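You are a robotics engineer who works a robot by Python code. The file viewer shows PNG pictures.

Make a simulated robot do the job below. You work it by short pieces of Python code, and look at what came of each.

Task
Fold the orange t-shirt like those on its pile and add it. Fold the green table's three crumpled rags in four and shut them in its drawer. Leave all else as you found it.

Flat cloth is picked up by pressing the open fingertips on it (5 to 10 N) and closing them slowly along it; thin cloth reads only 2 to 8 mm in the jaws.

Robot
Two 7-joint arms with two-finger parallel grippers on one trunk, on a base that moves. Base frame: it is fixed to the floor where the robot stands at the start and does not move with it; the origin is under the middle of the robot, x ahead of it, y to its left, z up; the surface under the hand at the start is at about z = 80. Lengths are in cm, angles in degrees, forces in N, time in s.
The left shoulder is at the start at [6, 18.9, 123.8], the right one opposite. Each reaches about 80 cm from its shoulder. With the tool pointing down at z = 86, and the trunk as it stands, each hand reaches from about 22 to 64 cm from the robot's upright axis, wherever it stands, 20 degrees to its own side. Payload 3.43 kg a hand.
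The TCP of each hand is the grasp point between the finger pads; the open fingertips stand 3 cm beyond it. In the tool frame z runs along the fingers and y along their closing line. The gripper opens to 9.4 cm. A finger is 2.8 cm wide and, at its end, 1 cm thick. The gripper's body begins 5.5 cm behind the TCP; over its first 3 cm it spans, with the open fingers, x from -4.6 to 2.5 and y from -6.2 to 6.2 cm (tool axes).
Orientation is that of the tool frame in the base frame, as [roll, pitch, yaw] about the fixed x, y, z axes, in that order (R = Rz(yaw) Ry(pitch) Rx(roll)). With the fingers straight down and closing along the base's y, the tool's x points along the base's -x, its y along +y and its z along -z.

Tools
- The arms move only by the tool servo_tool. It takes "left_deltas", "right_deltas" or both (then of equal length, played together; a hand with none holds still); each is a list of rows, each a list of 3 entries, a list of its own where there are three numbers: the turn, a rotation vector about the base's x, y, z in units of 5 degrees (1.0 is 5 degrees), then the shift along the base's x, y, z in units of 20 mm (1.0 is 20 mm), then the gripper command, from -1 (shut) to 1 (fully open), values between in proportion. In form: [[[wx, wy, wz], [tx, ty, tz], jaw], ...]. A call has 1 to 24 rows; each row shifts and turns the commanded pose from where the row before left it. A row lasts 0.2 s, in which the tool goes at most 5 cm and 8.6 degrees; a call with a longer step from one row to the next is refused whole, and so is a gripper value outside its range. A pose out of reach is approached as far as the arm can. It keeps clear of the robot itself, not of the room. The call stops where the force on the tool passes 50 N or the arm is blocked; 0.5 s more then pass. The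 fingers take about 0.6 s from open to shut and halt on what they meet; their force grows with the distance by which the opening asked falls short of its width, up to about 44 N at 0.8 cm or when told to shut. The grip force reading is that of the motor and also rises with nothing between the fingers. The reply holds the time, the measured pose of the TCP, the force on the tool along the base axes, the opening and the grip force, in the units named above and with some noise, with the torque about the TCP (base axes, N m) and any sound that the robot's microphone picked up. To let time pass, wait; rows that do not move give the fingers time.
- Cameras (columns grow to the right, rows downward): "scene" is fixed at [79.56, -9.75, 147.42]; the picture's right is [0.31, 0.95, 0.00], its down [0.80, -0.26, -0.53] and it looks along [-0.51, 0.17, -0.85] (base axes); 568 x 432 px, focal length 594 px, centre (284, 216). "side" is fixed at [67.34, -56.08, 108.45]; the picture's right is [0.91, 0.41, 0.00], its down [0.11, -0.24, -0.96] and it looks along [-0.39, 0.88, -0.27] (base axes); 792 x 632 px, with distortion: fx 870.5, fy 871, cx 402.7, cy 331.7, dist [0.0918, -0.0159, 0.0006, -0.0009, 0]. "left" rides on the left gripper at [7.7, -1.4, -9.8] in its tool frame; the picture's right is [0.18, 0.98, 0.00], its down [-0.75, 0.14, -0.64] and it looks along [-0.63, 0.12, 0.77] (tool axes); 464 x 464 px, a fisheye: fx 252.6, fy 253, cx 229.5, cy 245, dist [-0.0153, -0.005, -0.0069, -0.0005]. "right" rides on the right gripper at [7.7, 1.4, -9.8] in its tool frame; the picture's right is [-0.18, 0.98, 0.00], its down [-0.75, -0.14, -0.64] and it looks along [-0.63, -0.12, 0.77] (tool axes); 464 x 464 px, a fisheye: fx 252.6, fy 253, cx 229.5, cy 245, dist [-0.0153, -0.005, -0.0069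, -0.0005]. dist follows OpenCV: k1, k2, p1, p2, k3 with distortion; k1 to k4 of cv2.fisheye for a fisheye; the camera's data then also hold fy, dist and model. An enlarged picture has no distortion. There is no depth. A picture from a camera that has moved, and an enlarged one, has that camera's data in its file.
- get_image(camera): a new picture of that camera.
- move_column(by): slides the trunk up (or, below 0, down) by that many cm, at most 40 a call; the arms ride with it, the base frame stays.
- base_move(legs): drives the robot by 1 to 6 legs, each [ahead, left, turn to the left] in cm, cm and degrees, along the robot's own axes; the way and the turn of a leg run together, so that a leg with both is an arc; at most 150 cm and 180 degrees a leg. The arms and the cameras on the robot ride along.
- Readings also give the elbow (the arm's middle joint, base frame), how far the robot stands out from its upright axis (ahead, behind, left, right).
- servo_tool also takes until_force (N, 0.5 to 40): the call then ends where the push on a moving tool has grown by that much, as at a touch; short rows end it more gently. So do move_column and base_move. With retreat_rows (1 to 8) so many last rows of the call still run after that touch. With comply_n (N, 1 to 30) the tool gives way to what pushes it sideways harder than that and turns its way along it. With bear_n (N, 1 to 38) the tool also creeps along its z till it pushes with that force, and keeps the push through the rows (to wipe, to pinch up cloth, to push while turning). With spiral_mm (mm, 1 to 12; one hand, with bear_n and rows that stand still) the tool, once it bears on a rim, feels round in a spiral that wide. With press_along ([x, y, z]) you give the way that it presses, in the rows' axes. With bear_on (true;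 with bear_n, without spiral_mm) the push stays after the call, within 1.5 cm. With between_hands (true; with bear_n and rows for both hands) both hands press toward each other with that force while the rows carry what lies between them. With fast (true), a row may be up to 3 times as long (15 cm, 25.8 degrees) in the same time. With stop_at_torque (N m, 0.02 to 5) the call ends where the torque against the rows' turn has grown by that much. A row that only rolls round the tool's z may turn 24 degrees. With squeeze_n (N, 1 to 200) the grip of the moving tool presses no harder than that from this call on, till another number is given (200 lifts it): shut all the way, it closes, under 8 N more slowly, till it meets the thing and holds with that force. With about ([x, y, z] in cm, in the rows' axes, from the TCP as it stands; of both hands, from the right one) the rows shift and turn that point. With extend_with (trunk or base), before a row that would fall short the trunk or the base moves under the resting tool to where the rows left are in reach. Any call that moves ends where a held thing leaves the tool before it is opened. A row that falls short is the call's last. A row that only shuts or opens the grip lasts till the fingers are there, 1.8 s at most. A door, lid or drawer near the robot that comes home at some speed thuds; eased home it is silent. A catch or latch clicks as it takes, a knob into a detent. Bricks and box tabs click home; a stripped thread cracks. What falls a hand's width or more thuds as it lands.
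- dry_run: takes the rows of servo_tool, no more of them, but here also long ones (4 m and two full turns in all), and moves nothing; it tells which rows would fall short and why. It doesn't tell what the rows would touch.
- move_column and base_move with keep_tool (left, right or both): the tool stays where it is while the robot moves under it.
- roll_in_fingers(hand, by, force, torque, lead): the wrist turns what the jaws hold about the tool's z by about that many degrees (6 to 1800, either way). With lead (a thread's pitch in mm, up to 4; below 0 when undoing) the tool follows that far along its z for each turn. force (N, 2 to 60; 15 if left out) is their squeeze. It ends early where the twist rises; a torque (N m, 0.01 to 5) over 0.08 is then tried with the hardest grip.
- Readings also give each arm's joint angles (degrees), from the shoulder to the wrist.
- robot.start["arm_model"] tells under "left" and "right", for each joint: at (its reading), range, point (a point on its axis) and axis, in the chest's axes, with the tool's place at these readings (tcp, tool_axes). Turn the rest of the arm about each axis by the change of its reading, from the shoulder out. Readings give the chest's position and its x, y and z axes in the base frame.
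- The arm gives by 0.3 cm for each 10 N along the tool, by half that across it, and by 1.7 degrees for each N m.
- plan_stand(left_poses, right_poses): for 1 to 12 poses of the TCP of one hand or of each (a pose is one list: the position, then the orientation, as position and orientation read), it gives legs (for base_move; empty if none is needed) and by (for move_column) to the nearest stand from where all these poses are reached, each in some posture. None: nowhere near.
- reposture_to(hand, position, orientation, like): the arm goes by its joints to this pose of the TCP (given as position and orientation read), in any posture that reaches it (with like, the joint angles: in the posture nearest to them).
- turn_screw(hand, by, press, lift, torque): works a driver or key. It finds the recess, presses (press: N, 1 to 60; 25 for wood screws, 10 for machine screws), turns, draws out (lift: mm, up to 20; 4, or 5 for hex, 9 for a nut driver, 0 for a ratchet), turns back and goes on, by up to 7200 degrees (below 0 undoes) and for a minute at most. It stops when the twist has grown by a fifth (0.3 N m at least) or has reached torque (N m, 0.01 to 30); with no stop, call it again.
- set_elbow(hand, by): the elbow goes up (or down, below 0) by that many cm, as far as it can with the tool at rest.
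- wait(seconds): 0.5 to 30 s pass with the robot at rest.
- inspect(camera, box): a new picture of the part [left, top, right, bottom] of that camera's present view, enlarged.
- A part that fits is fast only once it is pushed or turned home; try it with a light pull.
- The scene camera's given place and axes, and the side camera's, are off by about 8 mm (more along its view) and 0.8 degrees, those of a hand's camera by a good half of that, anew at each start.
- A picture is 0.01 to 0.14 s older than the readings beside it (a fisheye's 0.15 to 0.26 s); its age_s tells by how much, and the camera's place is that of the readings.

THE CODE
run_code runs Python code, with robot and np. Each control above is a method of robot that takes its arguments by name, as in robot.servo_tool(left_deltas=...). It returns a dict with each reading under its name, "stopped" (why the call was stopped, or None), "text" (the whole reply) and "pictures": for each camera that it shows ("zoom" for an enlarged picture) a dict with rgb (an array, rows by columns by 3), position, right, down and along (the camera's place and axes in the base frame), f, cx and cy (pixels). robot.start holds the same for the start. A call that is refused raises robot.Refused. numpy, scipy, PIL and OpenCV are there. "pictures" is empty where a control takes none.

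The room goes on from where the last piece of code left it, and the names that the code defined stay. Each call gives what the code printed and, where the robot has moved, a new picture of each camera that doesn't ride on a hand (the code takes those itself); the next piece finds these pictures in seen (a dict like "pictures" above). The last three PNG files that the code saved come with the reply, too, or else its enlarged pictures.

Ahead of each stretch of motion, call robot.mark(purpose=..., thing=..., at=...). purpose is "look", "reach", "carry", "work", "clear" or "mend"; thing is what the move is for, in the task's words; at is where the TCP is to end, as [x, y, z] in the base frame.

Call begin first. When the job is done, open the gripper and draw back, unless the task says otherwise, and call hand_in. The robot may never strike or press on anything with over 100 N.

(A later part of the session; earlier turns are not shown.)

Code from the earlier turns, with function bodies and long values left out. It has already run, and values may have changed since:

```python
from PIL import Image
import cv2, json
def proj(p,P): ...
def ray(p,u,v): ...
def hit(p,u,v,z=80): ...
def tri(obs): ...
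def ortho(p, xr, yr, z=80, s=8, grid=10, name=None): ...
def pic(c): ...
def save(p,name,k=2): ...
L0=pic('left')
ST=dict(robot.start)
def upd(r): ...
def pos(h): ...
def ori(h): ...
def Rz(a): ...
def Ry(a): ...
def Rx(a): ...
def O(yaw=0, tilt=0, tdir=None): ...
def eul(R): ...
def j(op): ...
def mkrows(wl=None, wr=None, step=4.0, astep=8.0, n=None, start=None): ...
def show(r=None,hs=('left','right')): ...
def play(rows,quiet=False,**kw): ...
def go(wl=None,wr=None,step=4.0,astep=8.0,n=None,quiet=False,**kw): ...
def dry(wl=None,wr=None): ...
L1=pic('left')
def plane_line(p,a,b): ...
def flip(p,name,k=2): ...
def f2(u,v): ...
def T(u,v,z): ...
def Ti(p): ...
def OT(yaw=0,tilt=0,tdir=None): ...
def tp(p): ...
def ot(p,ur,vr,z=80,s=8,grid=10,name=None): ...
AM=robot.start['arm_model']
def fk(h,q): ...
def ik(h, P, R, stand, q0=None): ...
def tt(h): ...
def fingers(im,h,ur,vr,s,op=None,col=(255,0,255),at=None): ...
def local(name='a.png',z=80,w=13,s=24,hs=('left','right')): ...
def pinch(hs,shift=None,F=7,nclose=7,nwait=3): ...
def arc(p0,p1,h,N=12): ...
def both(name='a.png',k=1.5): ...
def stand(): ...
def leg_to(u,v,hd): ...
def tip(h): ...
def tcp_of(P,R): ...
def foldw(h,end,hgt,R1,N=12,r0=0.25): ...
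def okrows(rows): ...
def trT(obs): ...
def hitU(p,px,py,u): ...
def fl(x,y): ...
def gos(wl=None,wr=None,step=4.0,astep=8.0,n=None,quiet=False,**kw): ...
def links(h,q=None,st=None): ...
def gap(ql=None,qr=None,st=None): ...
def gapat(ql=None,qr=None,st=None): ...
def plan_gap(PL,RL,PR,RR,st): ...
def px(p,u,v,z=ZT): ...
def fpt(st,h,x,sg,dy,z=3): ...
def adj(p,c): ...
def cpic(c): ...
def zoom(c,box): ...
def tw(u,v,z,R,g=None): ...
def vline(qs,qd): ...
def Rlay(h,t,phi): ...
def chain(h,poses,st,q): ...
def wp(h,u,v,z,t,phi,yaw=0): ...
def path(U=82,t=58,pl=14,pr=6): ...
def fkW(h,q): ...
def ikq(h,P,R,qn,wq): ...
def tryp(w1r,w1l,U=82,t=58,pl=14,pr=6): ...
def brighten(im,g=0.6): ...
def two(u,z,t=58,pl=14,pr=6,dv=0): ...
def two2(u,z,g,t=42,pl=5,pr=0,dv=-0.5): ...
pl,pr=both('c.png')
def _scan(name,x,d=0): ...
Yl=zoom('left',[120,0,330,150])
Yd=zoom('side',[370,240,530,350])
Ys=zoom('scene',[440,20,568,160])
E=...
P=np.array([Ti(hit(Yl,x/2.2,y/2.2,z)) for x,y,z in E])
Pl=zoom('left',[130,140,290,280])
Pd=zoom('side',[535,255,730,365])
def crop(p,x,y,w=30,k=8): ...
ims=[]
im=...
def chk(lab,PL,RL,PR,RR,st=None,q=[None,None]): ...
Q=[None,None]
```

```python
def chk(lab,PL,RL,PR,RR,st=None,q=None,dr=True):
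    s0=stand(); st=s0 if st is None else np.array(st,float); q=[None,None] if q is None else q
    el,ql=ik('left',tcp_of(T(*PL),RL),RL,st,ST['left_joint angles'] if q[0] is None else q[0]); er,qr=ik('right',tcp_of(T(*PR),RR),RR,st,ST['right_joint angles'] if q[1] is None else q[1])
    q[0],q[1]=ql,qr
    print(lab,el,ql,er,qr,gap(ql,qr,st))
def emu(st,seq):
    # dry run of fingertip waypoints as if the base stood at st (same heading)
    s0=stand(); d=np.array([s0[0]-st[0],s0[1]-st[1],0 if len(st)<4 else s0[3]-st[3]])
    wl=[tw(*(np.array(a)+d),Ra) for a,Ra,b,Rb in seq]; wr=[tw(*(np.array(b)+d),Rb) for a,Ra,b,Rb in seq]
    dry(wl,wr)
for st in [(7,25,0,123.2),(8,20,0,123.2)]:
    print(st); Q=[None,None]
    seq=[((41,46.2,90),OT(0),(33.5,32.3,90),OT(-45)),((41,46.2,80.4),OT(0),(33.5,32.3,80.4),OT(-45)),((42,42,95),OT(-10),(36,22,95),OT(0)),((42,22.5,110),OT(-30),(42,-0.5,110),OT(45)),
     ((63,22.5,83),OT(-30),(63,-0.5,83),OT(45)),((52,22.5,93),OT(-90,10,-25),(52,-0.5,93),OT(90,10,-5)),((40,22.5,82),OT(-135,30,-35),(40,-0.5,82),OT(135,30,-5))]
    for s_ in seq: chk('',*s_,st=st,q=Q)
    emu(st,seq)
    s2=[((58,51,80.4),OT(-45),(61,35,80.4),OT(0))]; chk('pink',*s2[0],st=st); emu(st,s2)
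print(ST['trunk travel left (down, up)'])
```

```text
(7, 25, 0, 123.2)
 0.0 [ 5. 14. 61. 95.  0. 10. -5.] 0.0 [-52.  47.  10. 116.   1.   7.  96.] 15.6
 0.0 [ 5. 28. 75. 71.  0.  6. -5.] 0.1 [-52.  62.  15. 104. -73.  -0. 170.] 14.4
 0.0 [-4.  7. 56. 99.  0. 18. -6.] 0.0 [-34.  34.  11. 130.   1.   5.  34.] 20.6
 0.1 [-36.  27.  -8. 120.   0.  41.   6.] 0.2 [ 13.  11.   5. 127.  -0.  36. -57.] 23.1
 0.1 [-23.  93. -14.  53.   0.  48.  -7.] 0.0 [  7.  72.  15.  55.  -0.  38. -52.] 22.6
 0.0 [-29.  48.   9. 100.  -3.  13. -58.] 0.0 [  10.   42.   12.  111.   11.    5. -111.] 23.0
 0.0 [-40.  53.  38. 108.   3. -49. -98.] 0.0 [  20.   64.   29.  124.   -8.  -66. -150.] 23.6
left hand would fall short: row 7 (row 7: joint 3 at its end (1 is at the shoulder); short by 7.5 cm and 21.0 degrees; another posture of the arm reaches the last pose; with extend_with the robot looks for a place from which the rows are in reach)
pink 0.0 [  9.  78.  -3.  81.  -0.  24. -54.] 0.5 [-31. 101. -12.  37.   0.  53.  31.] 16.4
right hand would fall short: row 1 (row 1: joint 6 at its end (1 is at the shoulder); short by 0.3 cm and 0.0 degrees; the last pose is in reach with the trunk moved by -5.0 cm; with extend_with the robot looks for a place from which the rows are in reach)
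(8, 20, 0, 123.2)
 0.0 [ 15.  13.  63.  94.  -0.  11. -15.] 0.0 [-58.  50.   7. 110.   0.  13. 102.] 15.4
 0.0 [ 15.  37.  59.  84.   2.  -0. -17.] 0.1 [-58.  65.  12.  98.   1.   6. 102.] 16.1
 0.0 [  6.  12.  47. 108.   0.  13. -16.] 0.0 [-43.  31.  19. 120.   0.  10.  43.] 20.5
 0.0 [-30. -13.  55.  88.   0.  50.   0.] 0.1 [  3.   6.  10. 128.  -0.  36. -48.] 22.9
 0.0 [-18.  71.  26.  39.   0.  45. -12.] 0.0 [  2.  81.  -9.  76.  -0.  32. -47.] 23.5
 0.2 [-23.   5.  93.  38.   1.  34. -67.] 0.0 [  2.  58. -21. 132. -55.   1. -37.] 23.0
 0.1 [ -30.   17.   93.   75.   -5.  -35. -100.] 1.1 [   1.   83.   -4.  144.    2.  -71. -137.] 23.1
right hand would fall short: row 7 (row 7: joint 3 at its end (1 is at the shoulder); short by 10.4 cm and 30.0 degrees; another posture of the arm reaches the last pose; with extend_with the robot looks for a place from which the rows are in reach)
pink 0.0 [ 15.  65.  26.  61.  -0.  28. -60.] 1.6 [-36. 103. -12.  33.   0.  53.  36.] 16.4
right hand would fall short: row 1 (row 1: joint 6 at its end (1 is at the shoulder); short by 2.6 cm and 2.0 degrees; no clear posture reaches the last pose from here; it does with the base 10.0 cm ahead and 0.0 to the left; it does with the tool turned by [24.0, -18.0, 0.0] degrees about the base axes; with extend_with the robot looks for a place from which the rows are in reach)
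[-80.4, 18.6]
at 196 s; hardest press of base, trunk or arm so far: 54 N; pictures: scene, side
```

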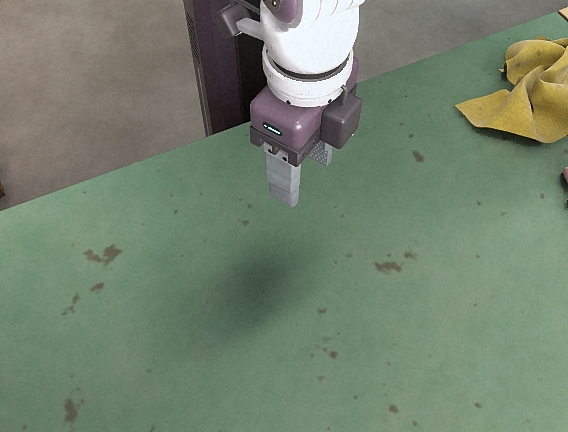

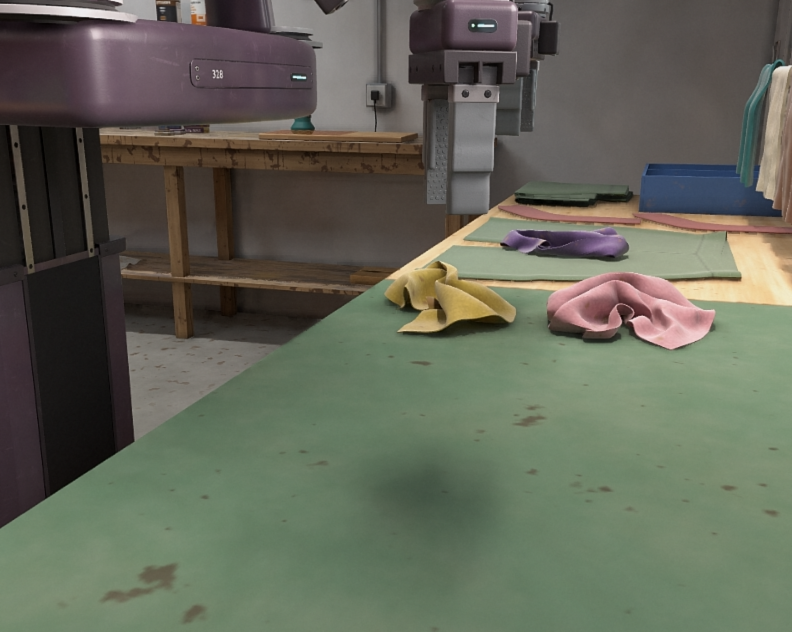

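```python
def shoulder(h,st=None):
    st=stand() if st is None else st; a=np.radians(st[2]); y=18.86 if h=='left' else -18.86
    return np.array([st[0]+5.8*np.cos(a)-y*np.sin(a),st[1]+5.8*np.sin(a)+y*np.cos(a)])
def hd(h,u,v,st=None):
    d=np.array([u,v])-shoulder(h,st); return float(np.degrees(np.arctan2(d[1],d[0])))
def OA(h,P,yaw,tilt,st=None): return OT(yaw,tilt,hd(h,P[0],P[1],st))
import io,contextlib
def emu2(st,seq):
    s0=stand(); d=np.array([s0[0]-st[0],s0[1]-st[1],0 if len(st)<4 else s0[3]-st[3]])
    wl=[tw(*(np.array(a)+d),Ra) for a,Ra,b,Rb in seq]; wr=[tw(*(np.array(b)+d),Rb) for a,Ra,b,Rb in seq]
    rows=mkrows(wl,wr,step=400,astep=170)
    return robot.dry_run(**{h+'_deltas':v for h,v in rows.items()})['text']
for st in [(8.4,14.2,0,123.2),(7,25,0,123.2),(4,20,0,120),(4,20,0,130)]:
  for tl in (12,22,32):
    seq=[((41,46.2,90),OT(0),(33.5,32.3,90),OT(-45)),((41,46.2,80.4),OT(0),(33.5,32.3,80.4),OT(-45)),((42,42,95),OT(-10),(36,22,95),OT(0)),((42,22.5,110),OT(-30),(42,-0.5,110),OT(45)),
     ((58,22.5,88),OT(-35),(58,-0.5,88),OT(45))]
    for k in range(1,7):
        s=k/6; u=58-18*s; z=88+5*np.sin(np.pi*s)-6*s; PL=(u,22.5,z); PR=(u,-0.5,z)
        seq.append((PL,OA('left',PL,-35-100*s,tl*s,st),PR,OA('right',PR,45+90*s,tl*s,st)))
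    print(st,tl,emu2(st,seq)[:230])
```

```text
(8.4, 14.2, 0, 123.2) 12 every row is in reach
(8.4, 14.2, 0, 123.2) 22 every row is in reach
(8.4, 14.2, 0, 123.2) 32 every row is in reach
(7, 25, 0, 123.2) 12 every row is in reach
(7, 25, 0, 123.2) 22 every row is in reach
(7, 25, 0, 123.2) 32 every row is in reach
(4, 20, 0, 120) 12 every row is in reach
(4, 20, 0, 120) 22 every row is in reach
(4, 20, 0, 120) 32 every row is in reach
(4, 20, 0, 130) 12 every row is in reach
(4, 20, 0, 130) 22 every row is in reach
(4, 20, 0, 130) 32 every row is in reach
at 196 s; hardest press of base, trunk or arm so far: 54 N; pictures: scene, side
```

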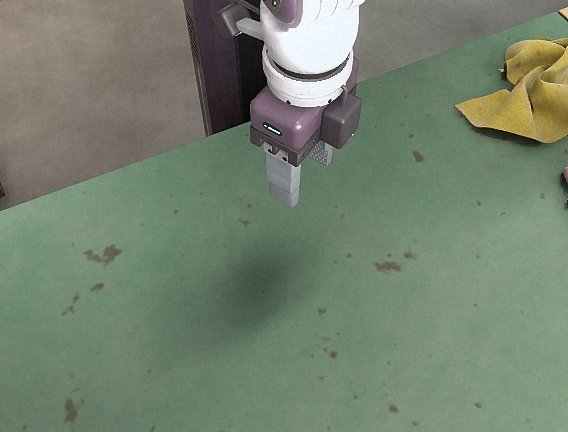

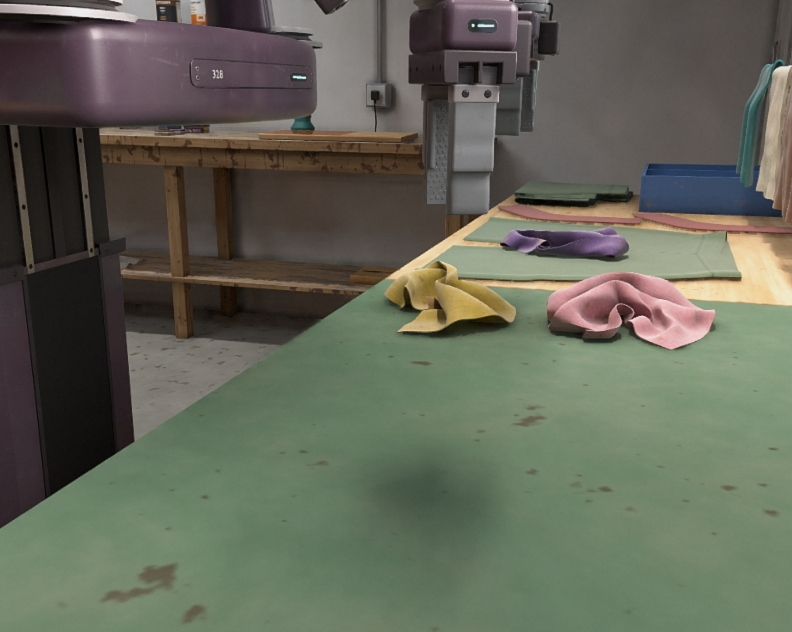

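```python
A=np.array([31.2,30.0]); B=np.array([40.7,49.4])
gA=A+3.2*np.array([.707,.707]); gB=B+3.2*np.array([0.05,-1.0])
robot.mark(purpose='reach',thing='yellow rag',at=T(*gB,83.5).tolist())
r=upd(robot.base_move(legs=[leg_to(7.5,25.5,0)])); print(stand(),r['stopped'])
gos([tw(gB[0],gB[1],86.5,OT(3),j(3.8))],[tw(36,25,92,OT(-25),j(3.8)),][:0]+[tw(gA[0],gA[1],86.5,OT(-45),j(3.8))],step=4.5,astep=8.4)
print(gapat()); local('a.png',z=80.6,w=10,s=32); both('b.png')
```

```text
[  7.24412517  25.06892001   0.2        123.23      ] None
left [34.5 51.  89.6] [ 180.   -0. -170.] F [-1.2, -0.4, -0.1] op 3.77 g 0.1
right [29.  36.2 89.5] [180.   0. 142.] F [-0.4, -0.2, -0.1] op 3.92 g 0.2
stopped: None | t 200.1 base [3.91, 25.79, 7.7] chest z 123.29
(15.8, np.float64(5.9), array([40., 46., 90.]), np.float64(5.9), array([33., 32., 90.]))
at 200 s; hardest press of base, trunk or arm so far: 54 N; pictures: scene, side, a.png, b.png
```

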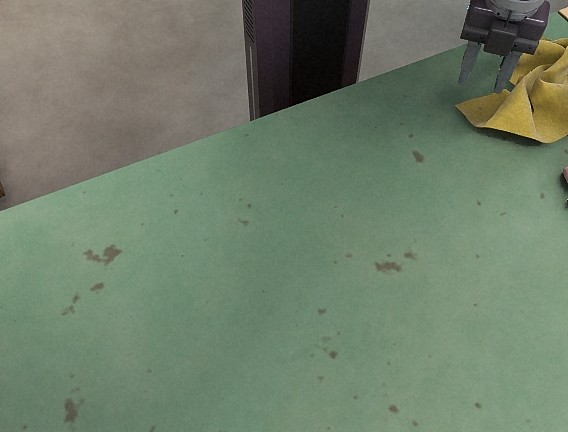

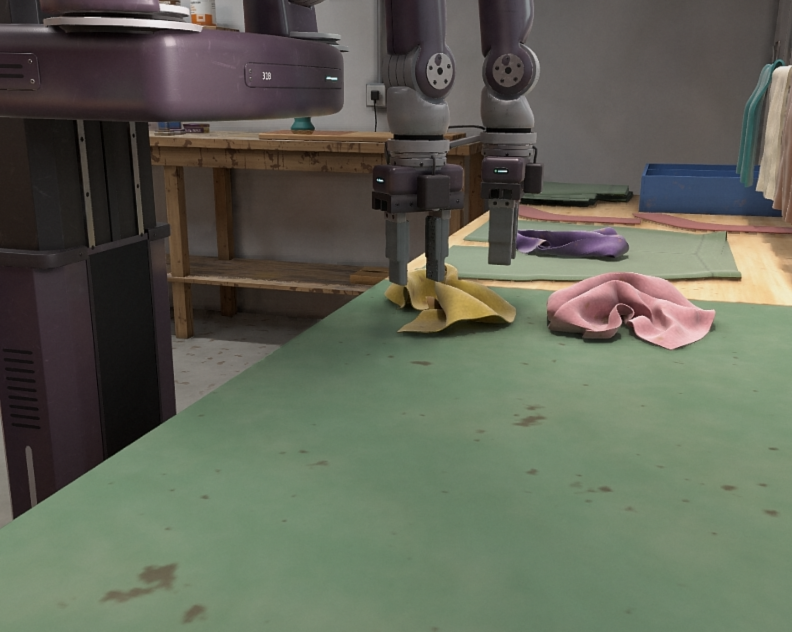

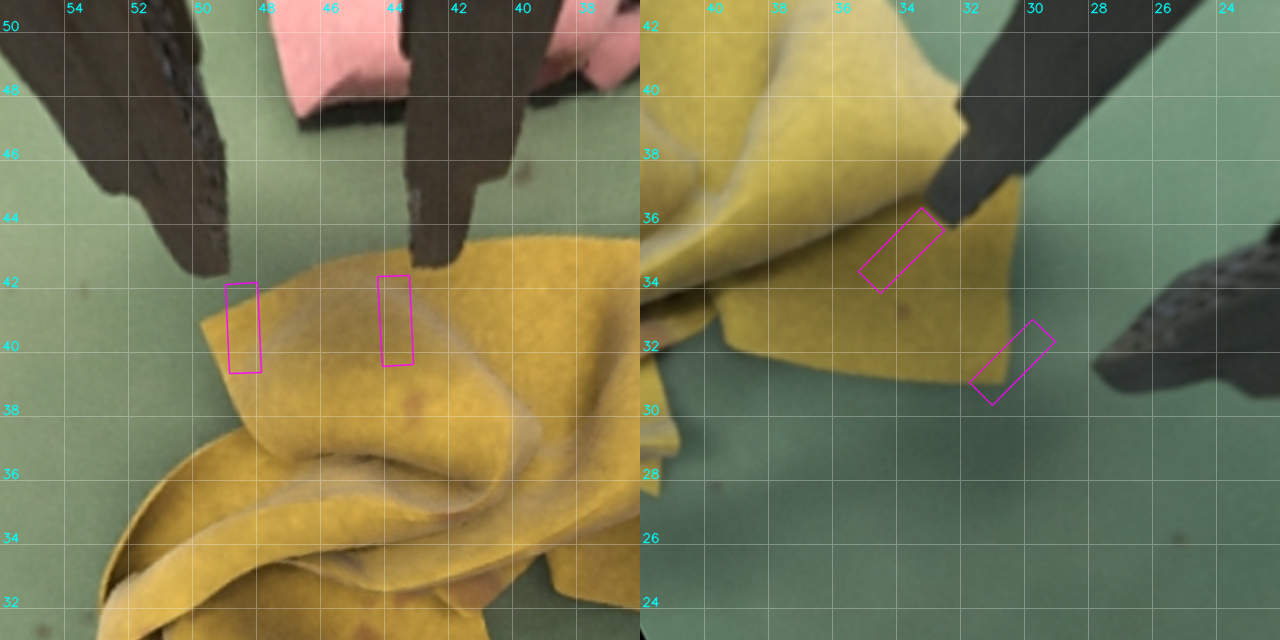

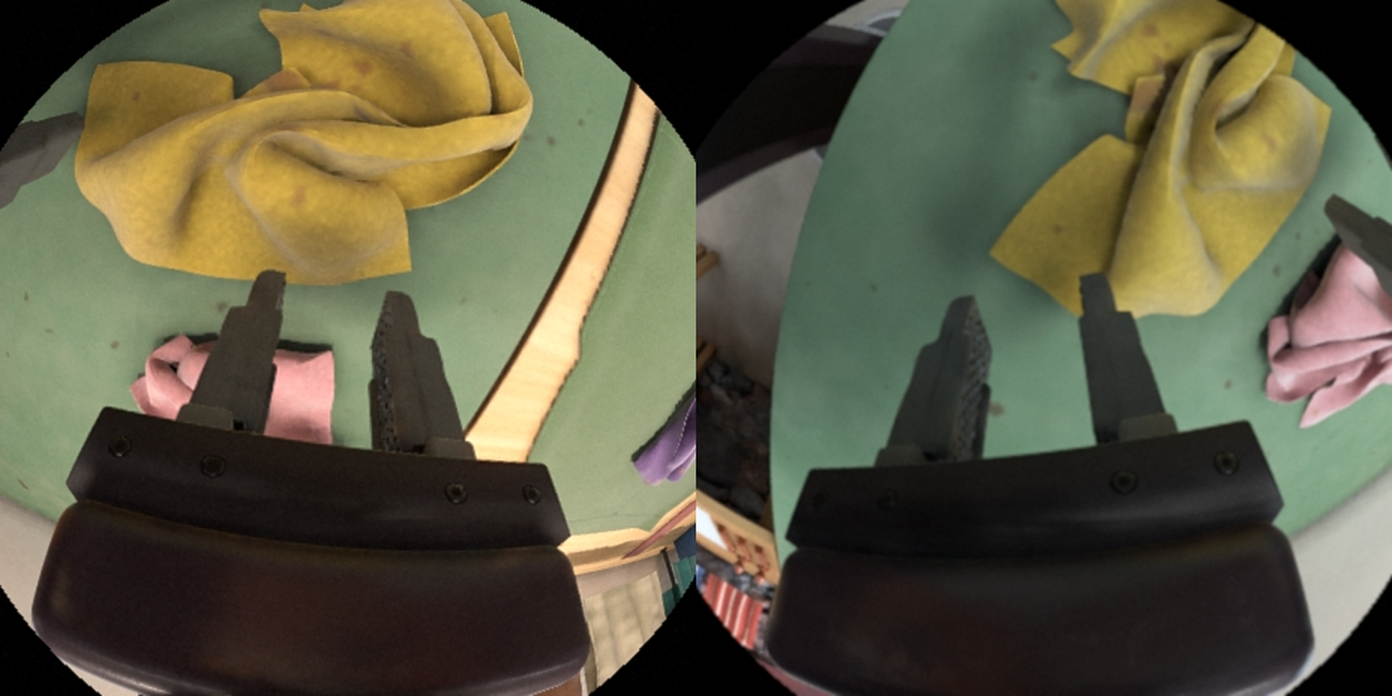

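```python
gos([tw(gB[0],gB[1],80.7,OT(3))],[tw(gA[0]+0.05,gA[1]+0.2,80.7,OT(-45))],step=2.5)
r=pinch(['left','right'],F=7,nclose=6,nwait=3)
print(tt('left'),tt('right')); both('b.png'); save(zoom('side',[370,220,560,360]),'a.png',1.2)
```

```text
left [34.4 51.1 83.6] [ 180.    0. -169.] F [-1.0, -0.1, -0.3] op 3.77 g 0.1
right [29.1 36.5 83.6] [-180.   -0.  142.] F [-0.3, -0.1, -0.2] op 3.63 g 0.1
stopped: None | t 201.6 base [3.91, 25.79, 7.7] chest z 122.29
left [34.4 51.1 83.3] [ 180.    0. -169.] F [-0.8, -0.8, 7.5] op 0.85 g 15.4
right [29.  36.6 83.5] [-180.   -0.  142.] F [-1.2, 1.2, 6.9] op 0.0 g 27.0
stopped: None | t 209.8 base [3.91, 25.79, 7.7] chest z 122.28
[40.80141921 46.13907227 83.29      ] [33.56620689 32.47657241 83.53      ]
at 210 s; hardest press of base, trunk or arm so far: 54 N; pictures: scene, side, b.png, a.png
```

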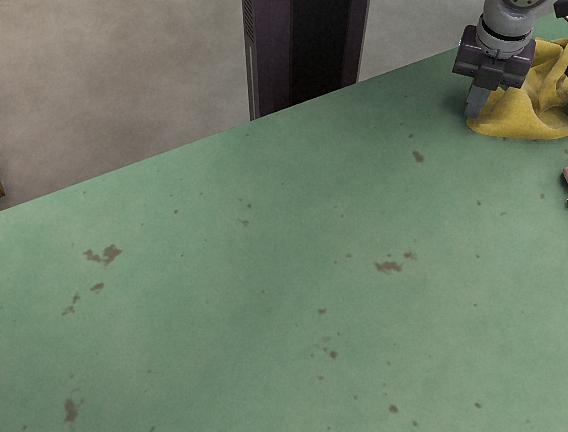

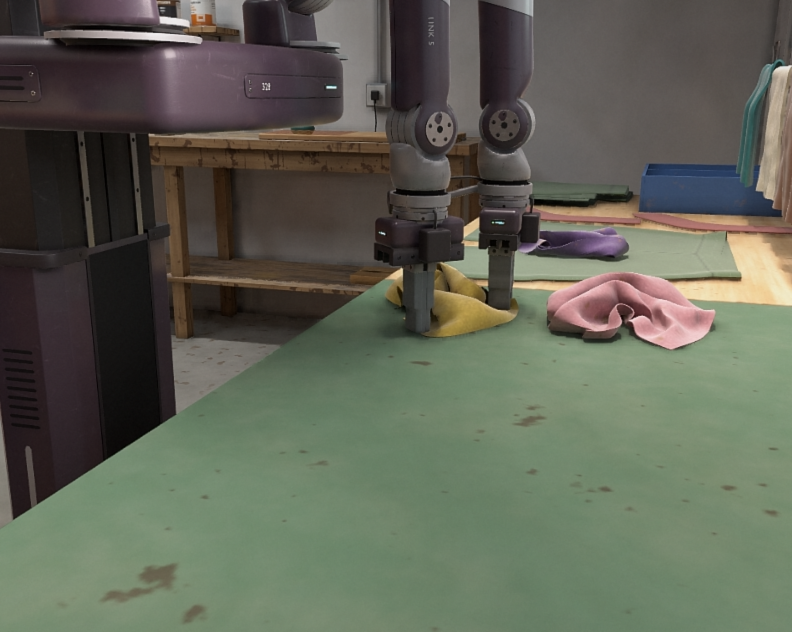

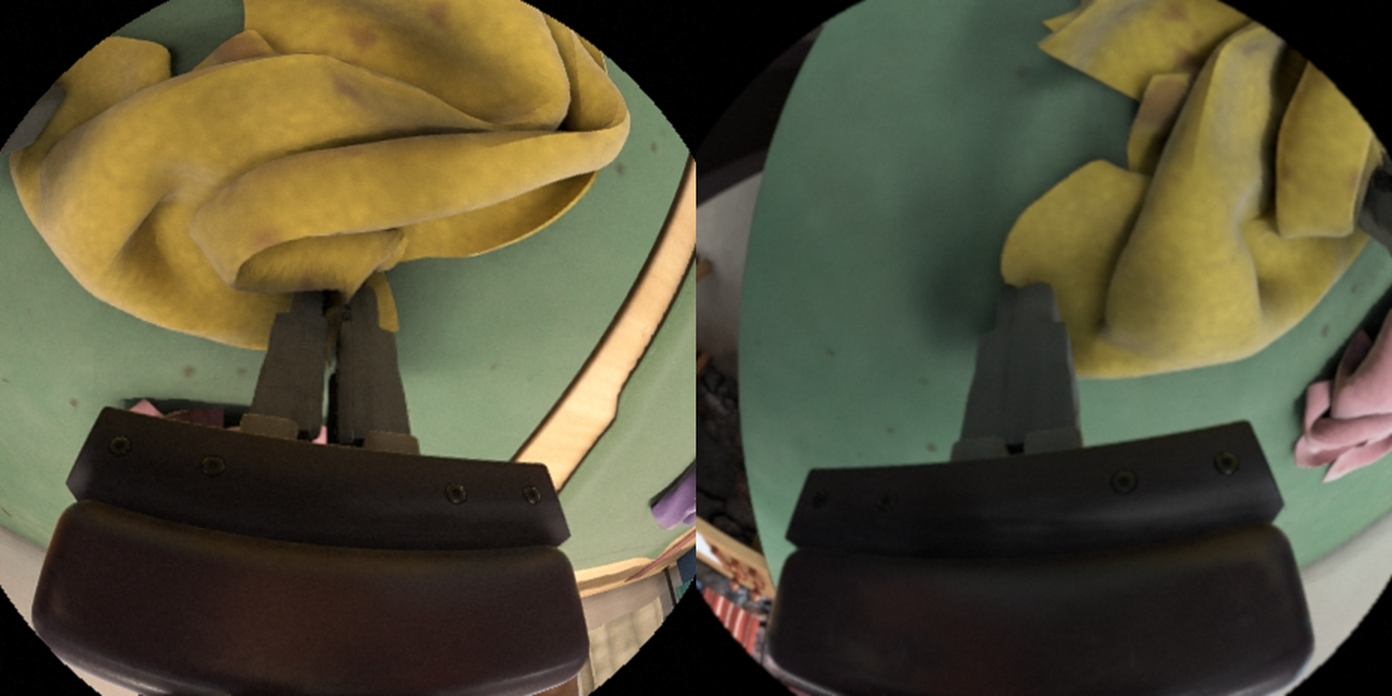

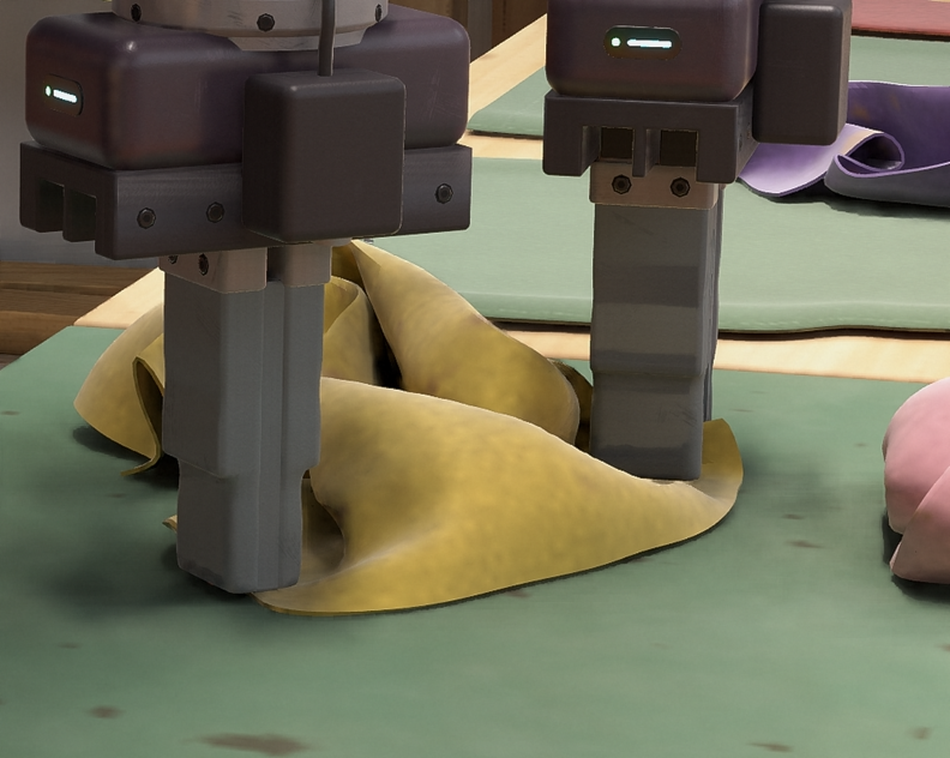

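```python
z1=zoom('right',[160,90,300,230]); save(z1,'a.png',2)
z2=zoom('scene',[450,80,530,150]); save(z2,'b.png',1.6)
z3=zoom('side',[390,295,470,345]); save(z3,'c.png',1.2)
print(r['text'])
```

```text
time: 209.8
left_position: [34.43, 51.07, 83.29]
left_orientation: [180.0, 0.2, -169.3]
left_ft_force: [-0.8, -0.8, 7.5]
left_mean force: [-0.83, -0.65, 6.63]
left_torque: [-0.04, -0.11, 0.02]
left_opening: 0.85
left_grasp_force: 15.4
left_joint angles: [4.2, 26.0, 73.2, 77.1, -0.3, 3.4, -0.7]
left_elbow: [29.19, 49.89, 130.6]
right_position: [29.04, 36.58, 83.53]
right_orientation: [-179.8, -0.1, 142.4]
right_ft_force: [-1.2, 1.2, 6.9]
right_mean force: [-0.65, 0.86, 6.56]
right_torque: [0.03, -0.04, -0.01]
right_opening: 0.0
right_grasp_force: 27.0
right_joint angles: [-52.5, 48.9, 35.4, 92.8, 2.6, 3.0, 94.9]
right_elbow: [26.6, 32.31, 130.91]
left joints allow a turn about the tool's z of: [330.0, -330.0]
right joints allow a turn about the tool's z of: [230.0, -360.0]
trunk travel left (down, up): [-79.8, 19.2]
robot x, y, heading: [3.91, 25.79, 7.7]
stands out: [38.0, 26.0, 26.0, 28.0]
chest position: [4.2, 26.02, 122.28]
chest axes: [[0.9914, 0.1306, -0.0004], [-0.1306, 0.9914, -0.0008], [0.0003, 0.0008, 1.0]]
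hardest press of base, trunk or arm so far: 54 N
stops so far: 3
at 210 s; hardest press of base, trunk or arm so far: 54 N; pictures: a.png, b.png, c.png
```

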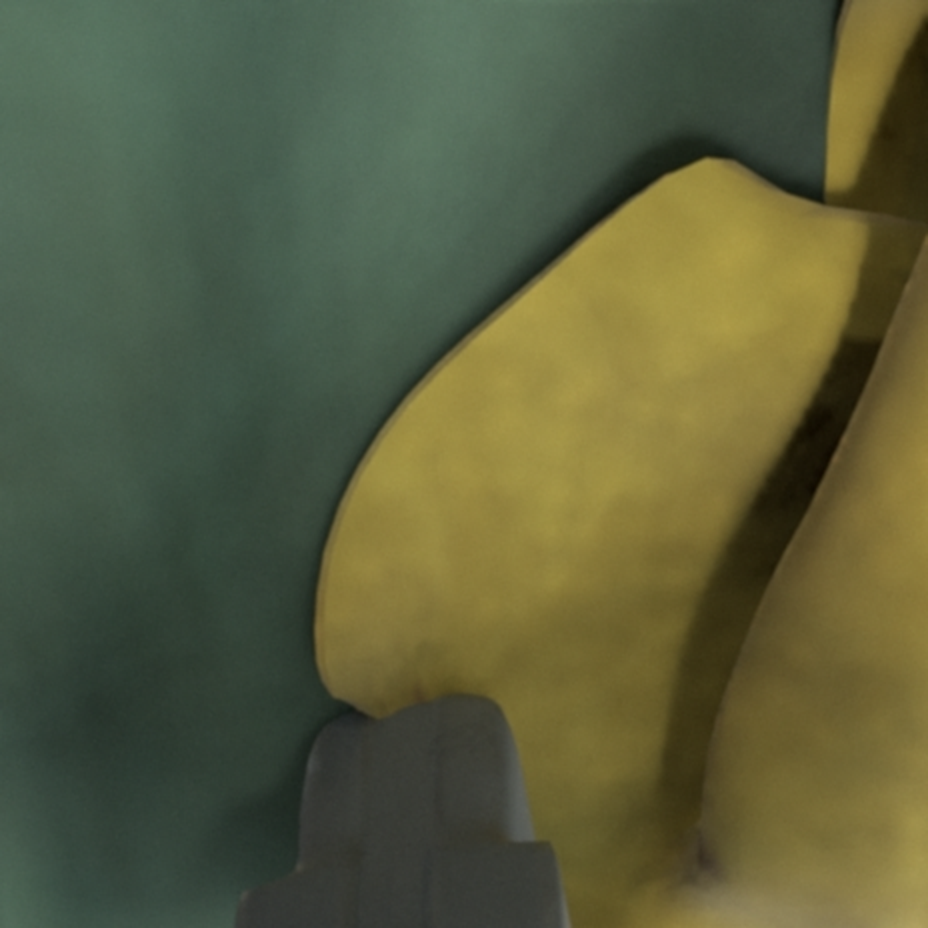

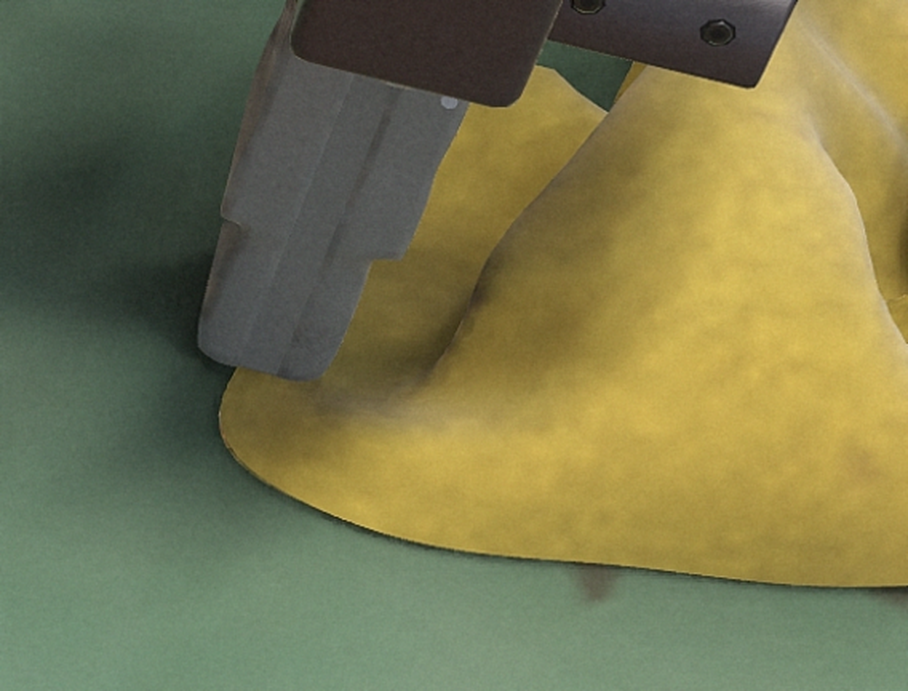

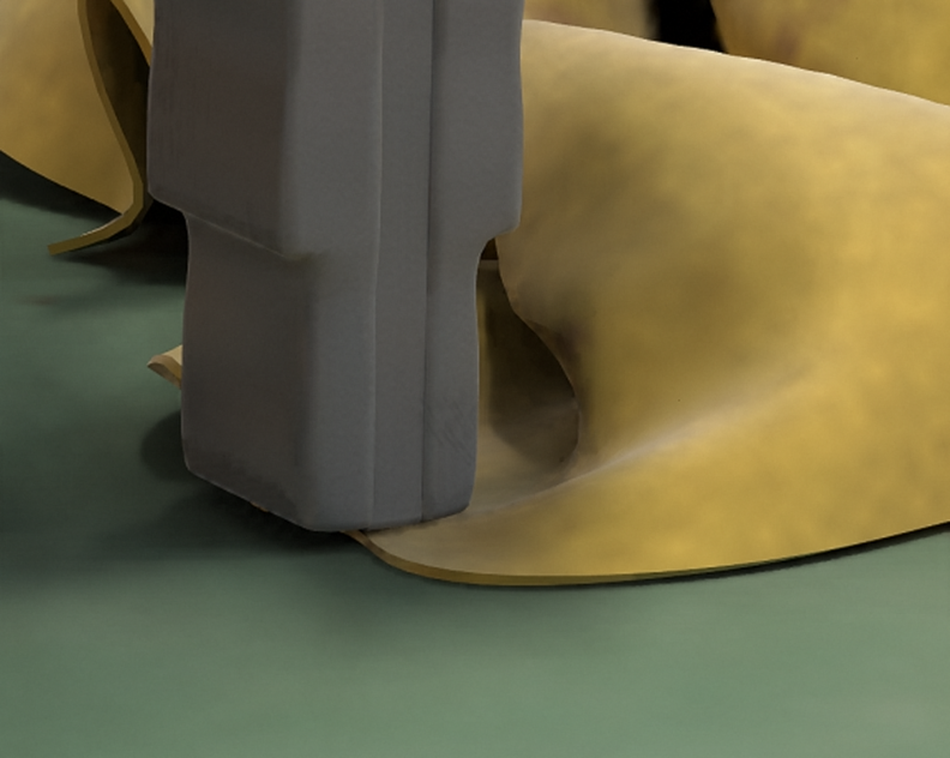

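```python
robot.mark(purpose='mend',thing='yellow rag',at=(pos('right')+[0,0,3]).tolist())
gos([(pos('left')+[0,0,1.0],None)],[(pos('right')+[0,0,3.0],None)],step=2)
z3=zoom('side',[380,270,500,350]); save(z3,'c.png',1.2); local('a.png',z=80.6,w=10,s=32)
```

```text
left [34.4 51.2 84.1] [ 180.    0. -169.] F [-0.8, -0.1, -0.4] op 0.81 g 15.1
right [29.  36.4 86.1] [-180.   -0.  142.] F [-0.3, 0.1, -0.3] op 0.0 g 26.4
stopped: None | t 211.4 base [3.91, 25.79, 7.7] chest z 122.28
at 211 s; hardest press of base, trunk or arm so far: 54 N; pictures: scene, side, c.png, a.png
```

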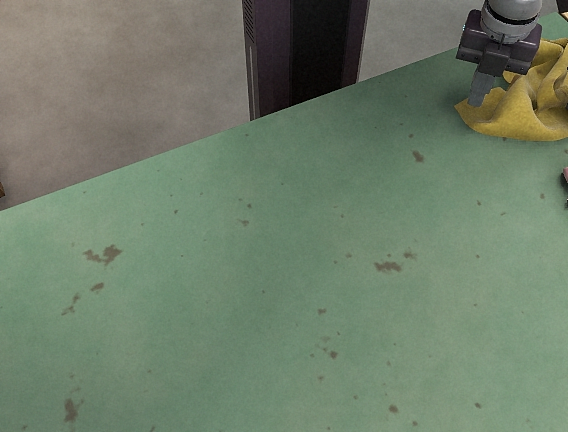

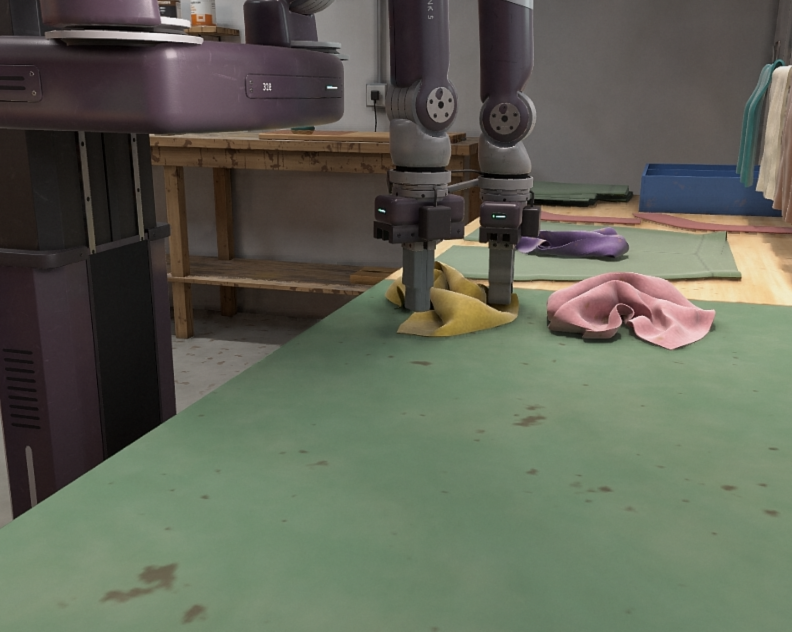

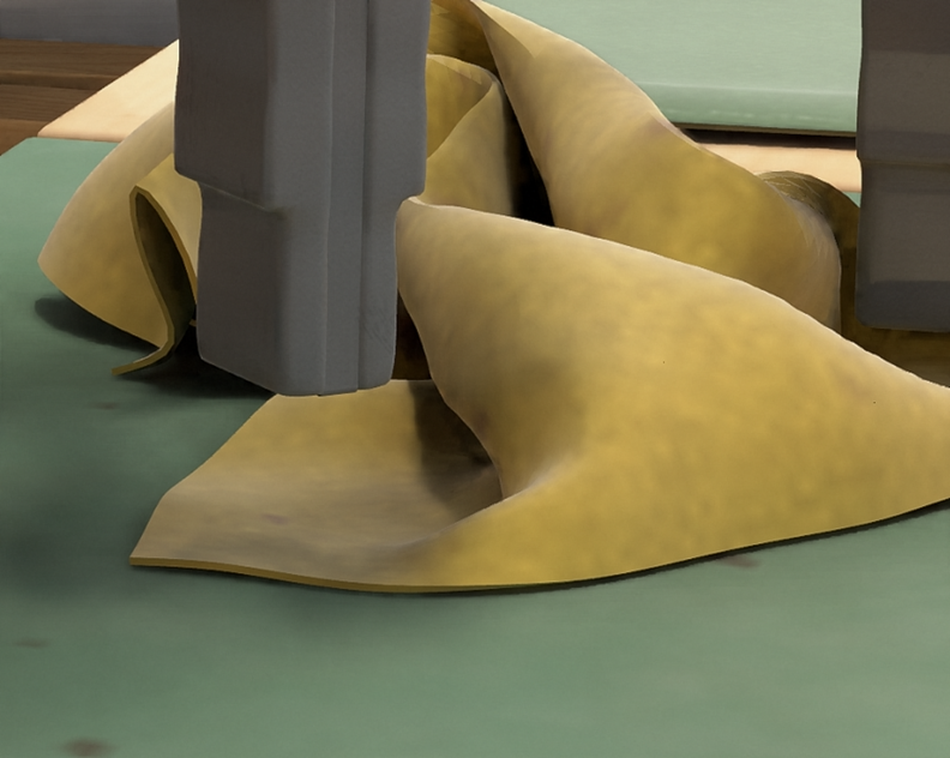

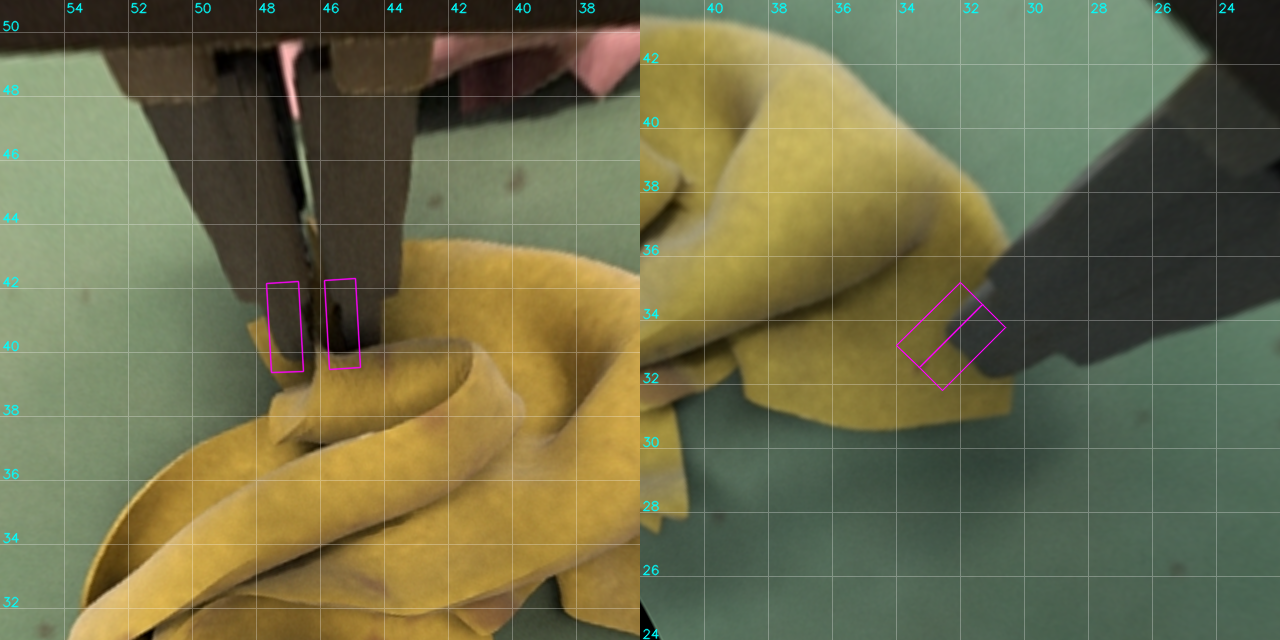

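```python
robot.mark(purpose='mend',thing='yellow rag',at=T(32.6,33.5,83.5).tolist())
gos(None,[tw(32.6,33.5,83.2,OT(-3),j(4.5)),tw(32.6,33.5,80.55,OT(-3))],step=2.5,astep=8.4)
local('a.png',z=80.6,w=10,s=32); print(gap())
```

```text
right [27.9 37.5 83.6] [ 180.    0. -176.] F [-0.4, -0.2, 0.2] op 4.51 g 0.0
stopped: None | t 213.5 base [3.91, 25.79, 7.7] chest z 122.28
15.0
at 214 s; hardest press of base, trunk or arm so far: 54 N; pictures: scene, side, a.png
```

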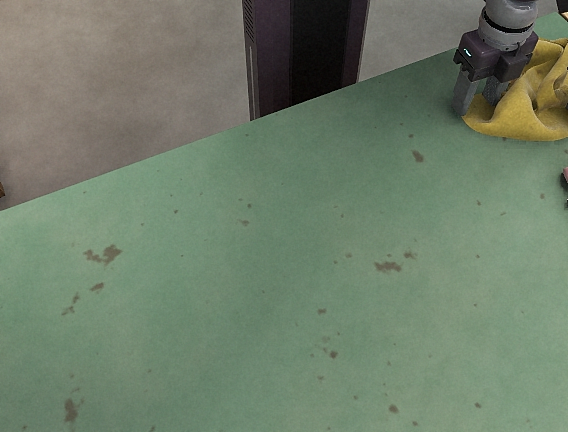

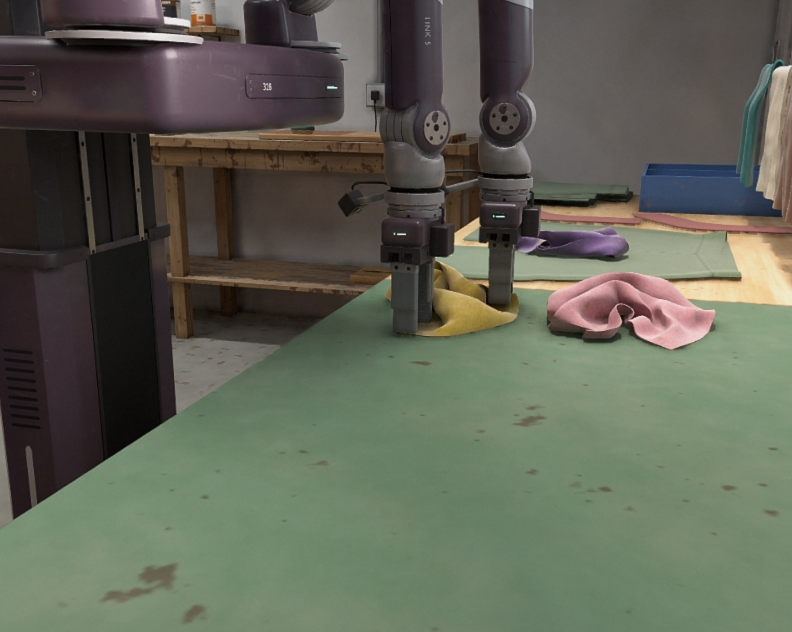

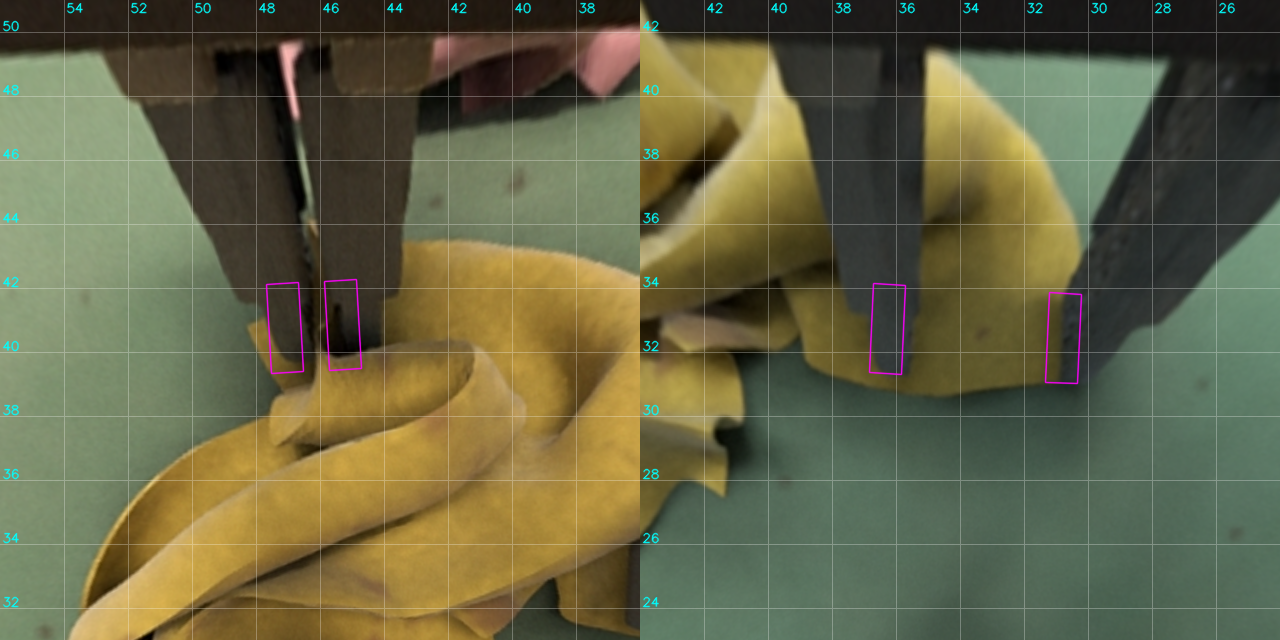

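```python
r=pinch(['right'],F=7,nclose=6,nwait=2)
print(tt('right')); z1=zoom('right',[150,90,310,250]); save(z1,'a.png',1.6); save(zoom('side',[380,270,500,350]),'c.png',1.2)
```

```text
right [28.  37.5 83.5] [ 180.    0. -175.] F [-1.5, 0.7, 7.2] op 0.22 g 39.2
stopped: None | t 217.0 base [3.91, 25.79, 7.7] chest z 122.3
[32.61292001 33.50984107 83.52      ]
at 217 s; hardest press of base, trunk or arm so far: 54 N; pictures: scene, side, a.png, c.png
```

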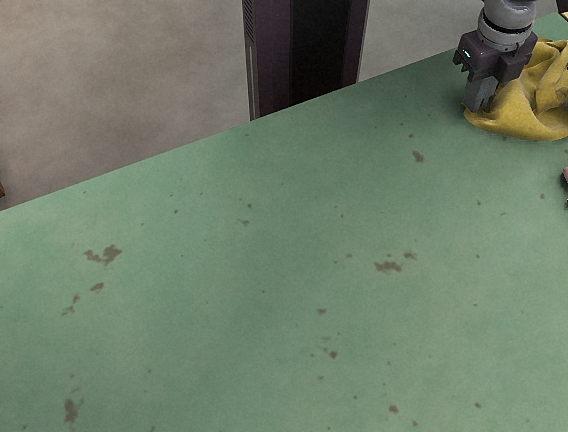

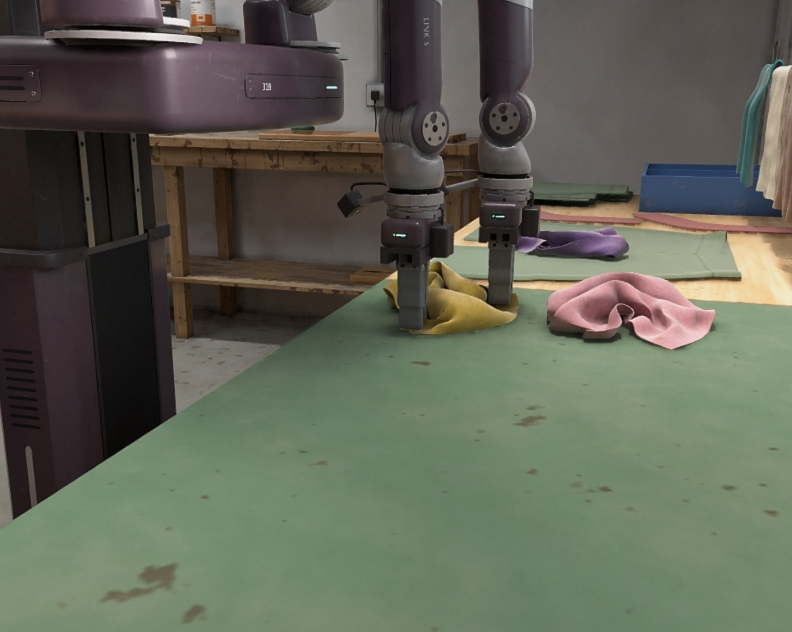

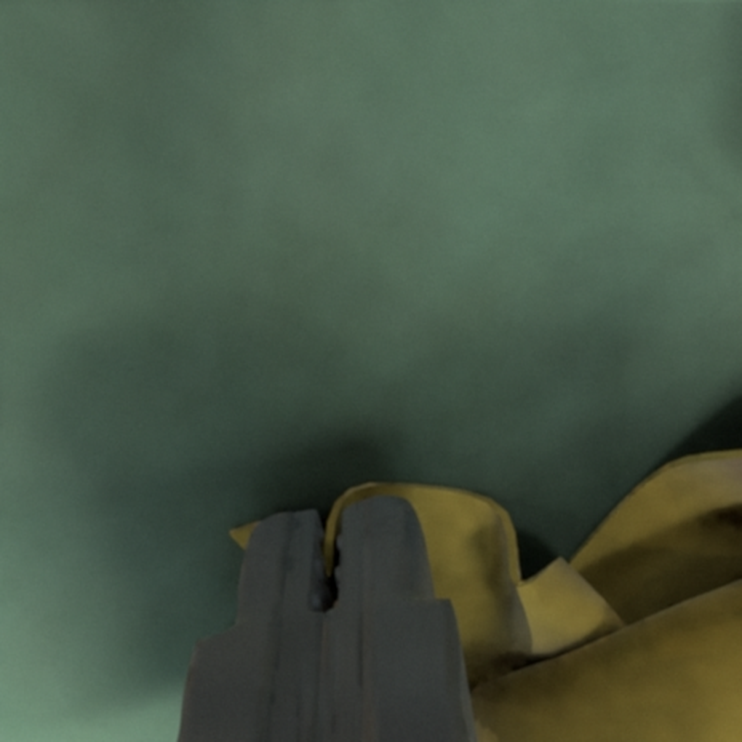

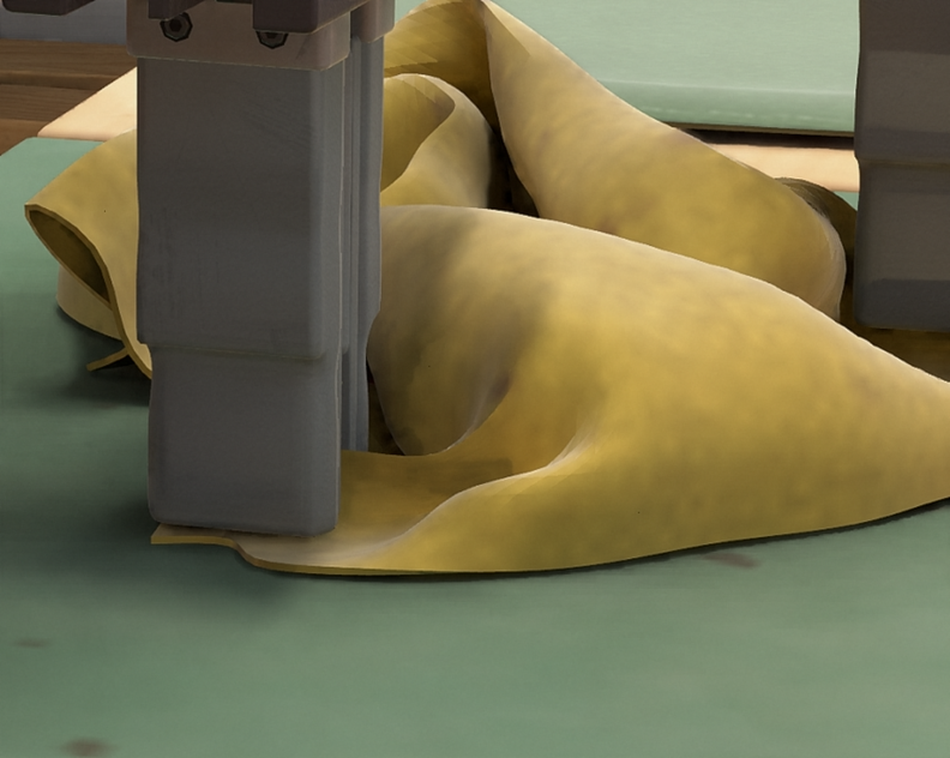

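```python
robot.mark(purpose='work',thing='yellow rag',at=T(42,41,96).tolist())
gos([tw(41,45.5,86,OT(0)),tw(42,41,93,OT(-8))],[tw(33,32.5,85,OT(3)),tw(37,23,93,OT(32))],step=3.5,astep=8.4)
both('b.png'); save(zoom('side',[340,120,600,350]),'c.png',1.2)
```

```text
left [36.3 46.1 96. ] [-180.    0.  180.] F [-0.9, -0.3, -0.4] op 0.22 g 44.3
right [33.7 27.6 95.8] [-180.   -0. -141.] F [-0.3, 0.0, -0.3] op 0.22 g 38.9
stopped: None | t 218.8 base [3.91, 25.79, 7.7] chest z 122.29
at 219 s; hardest press of base, trunk or arm so far: 54 N; pictures: scene, side, b.png, c.png
```

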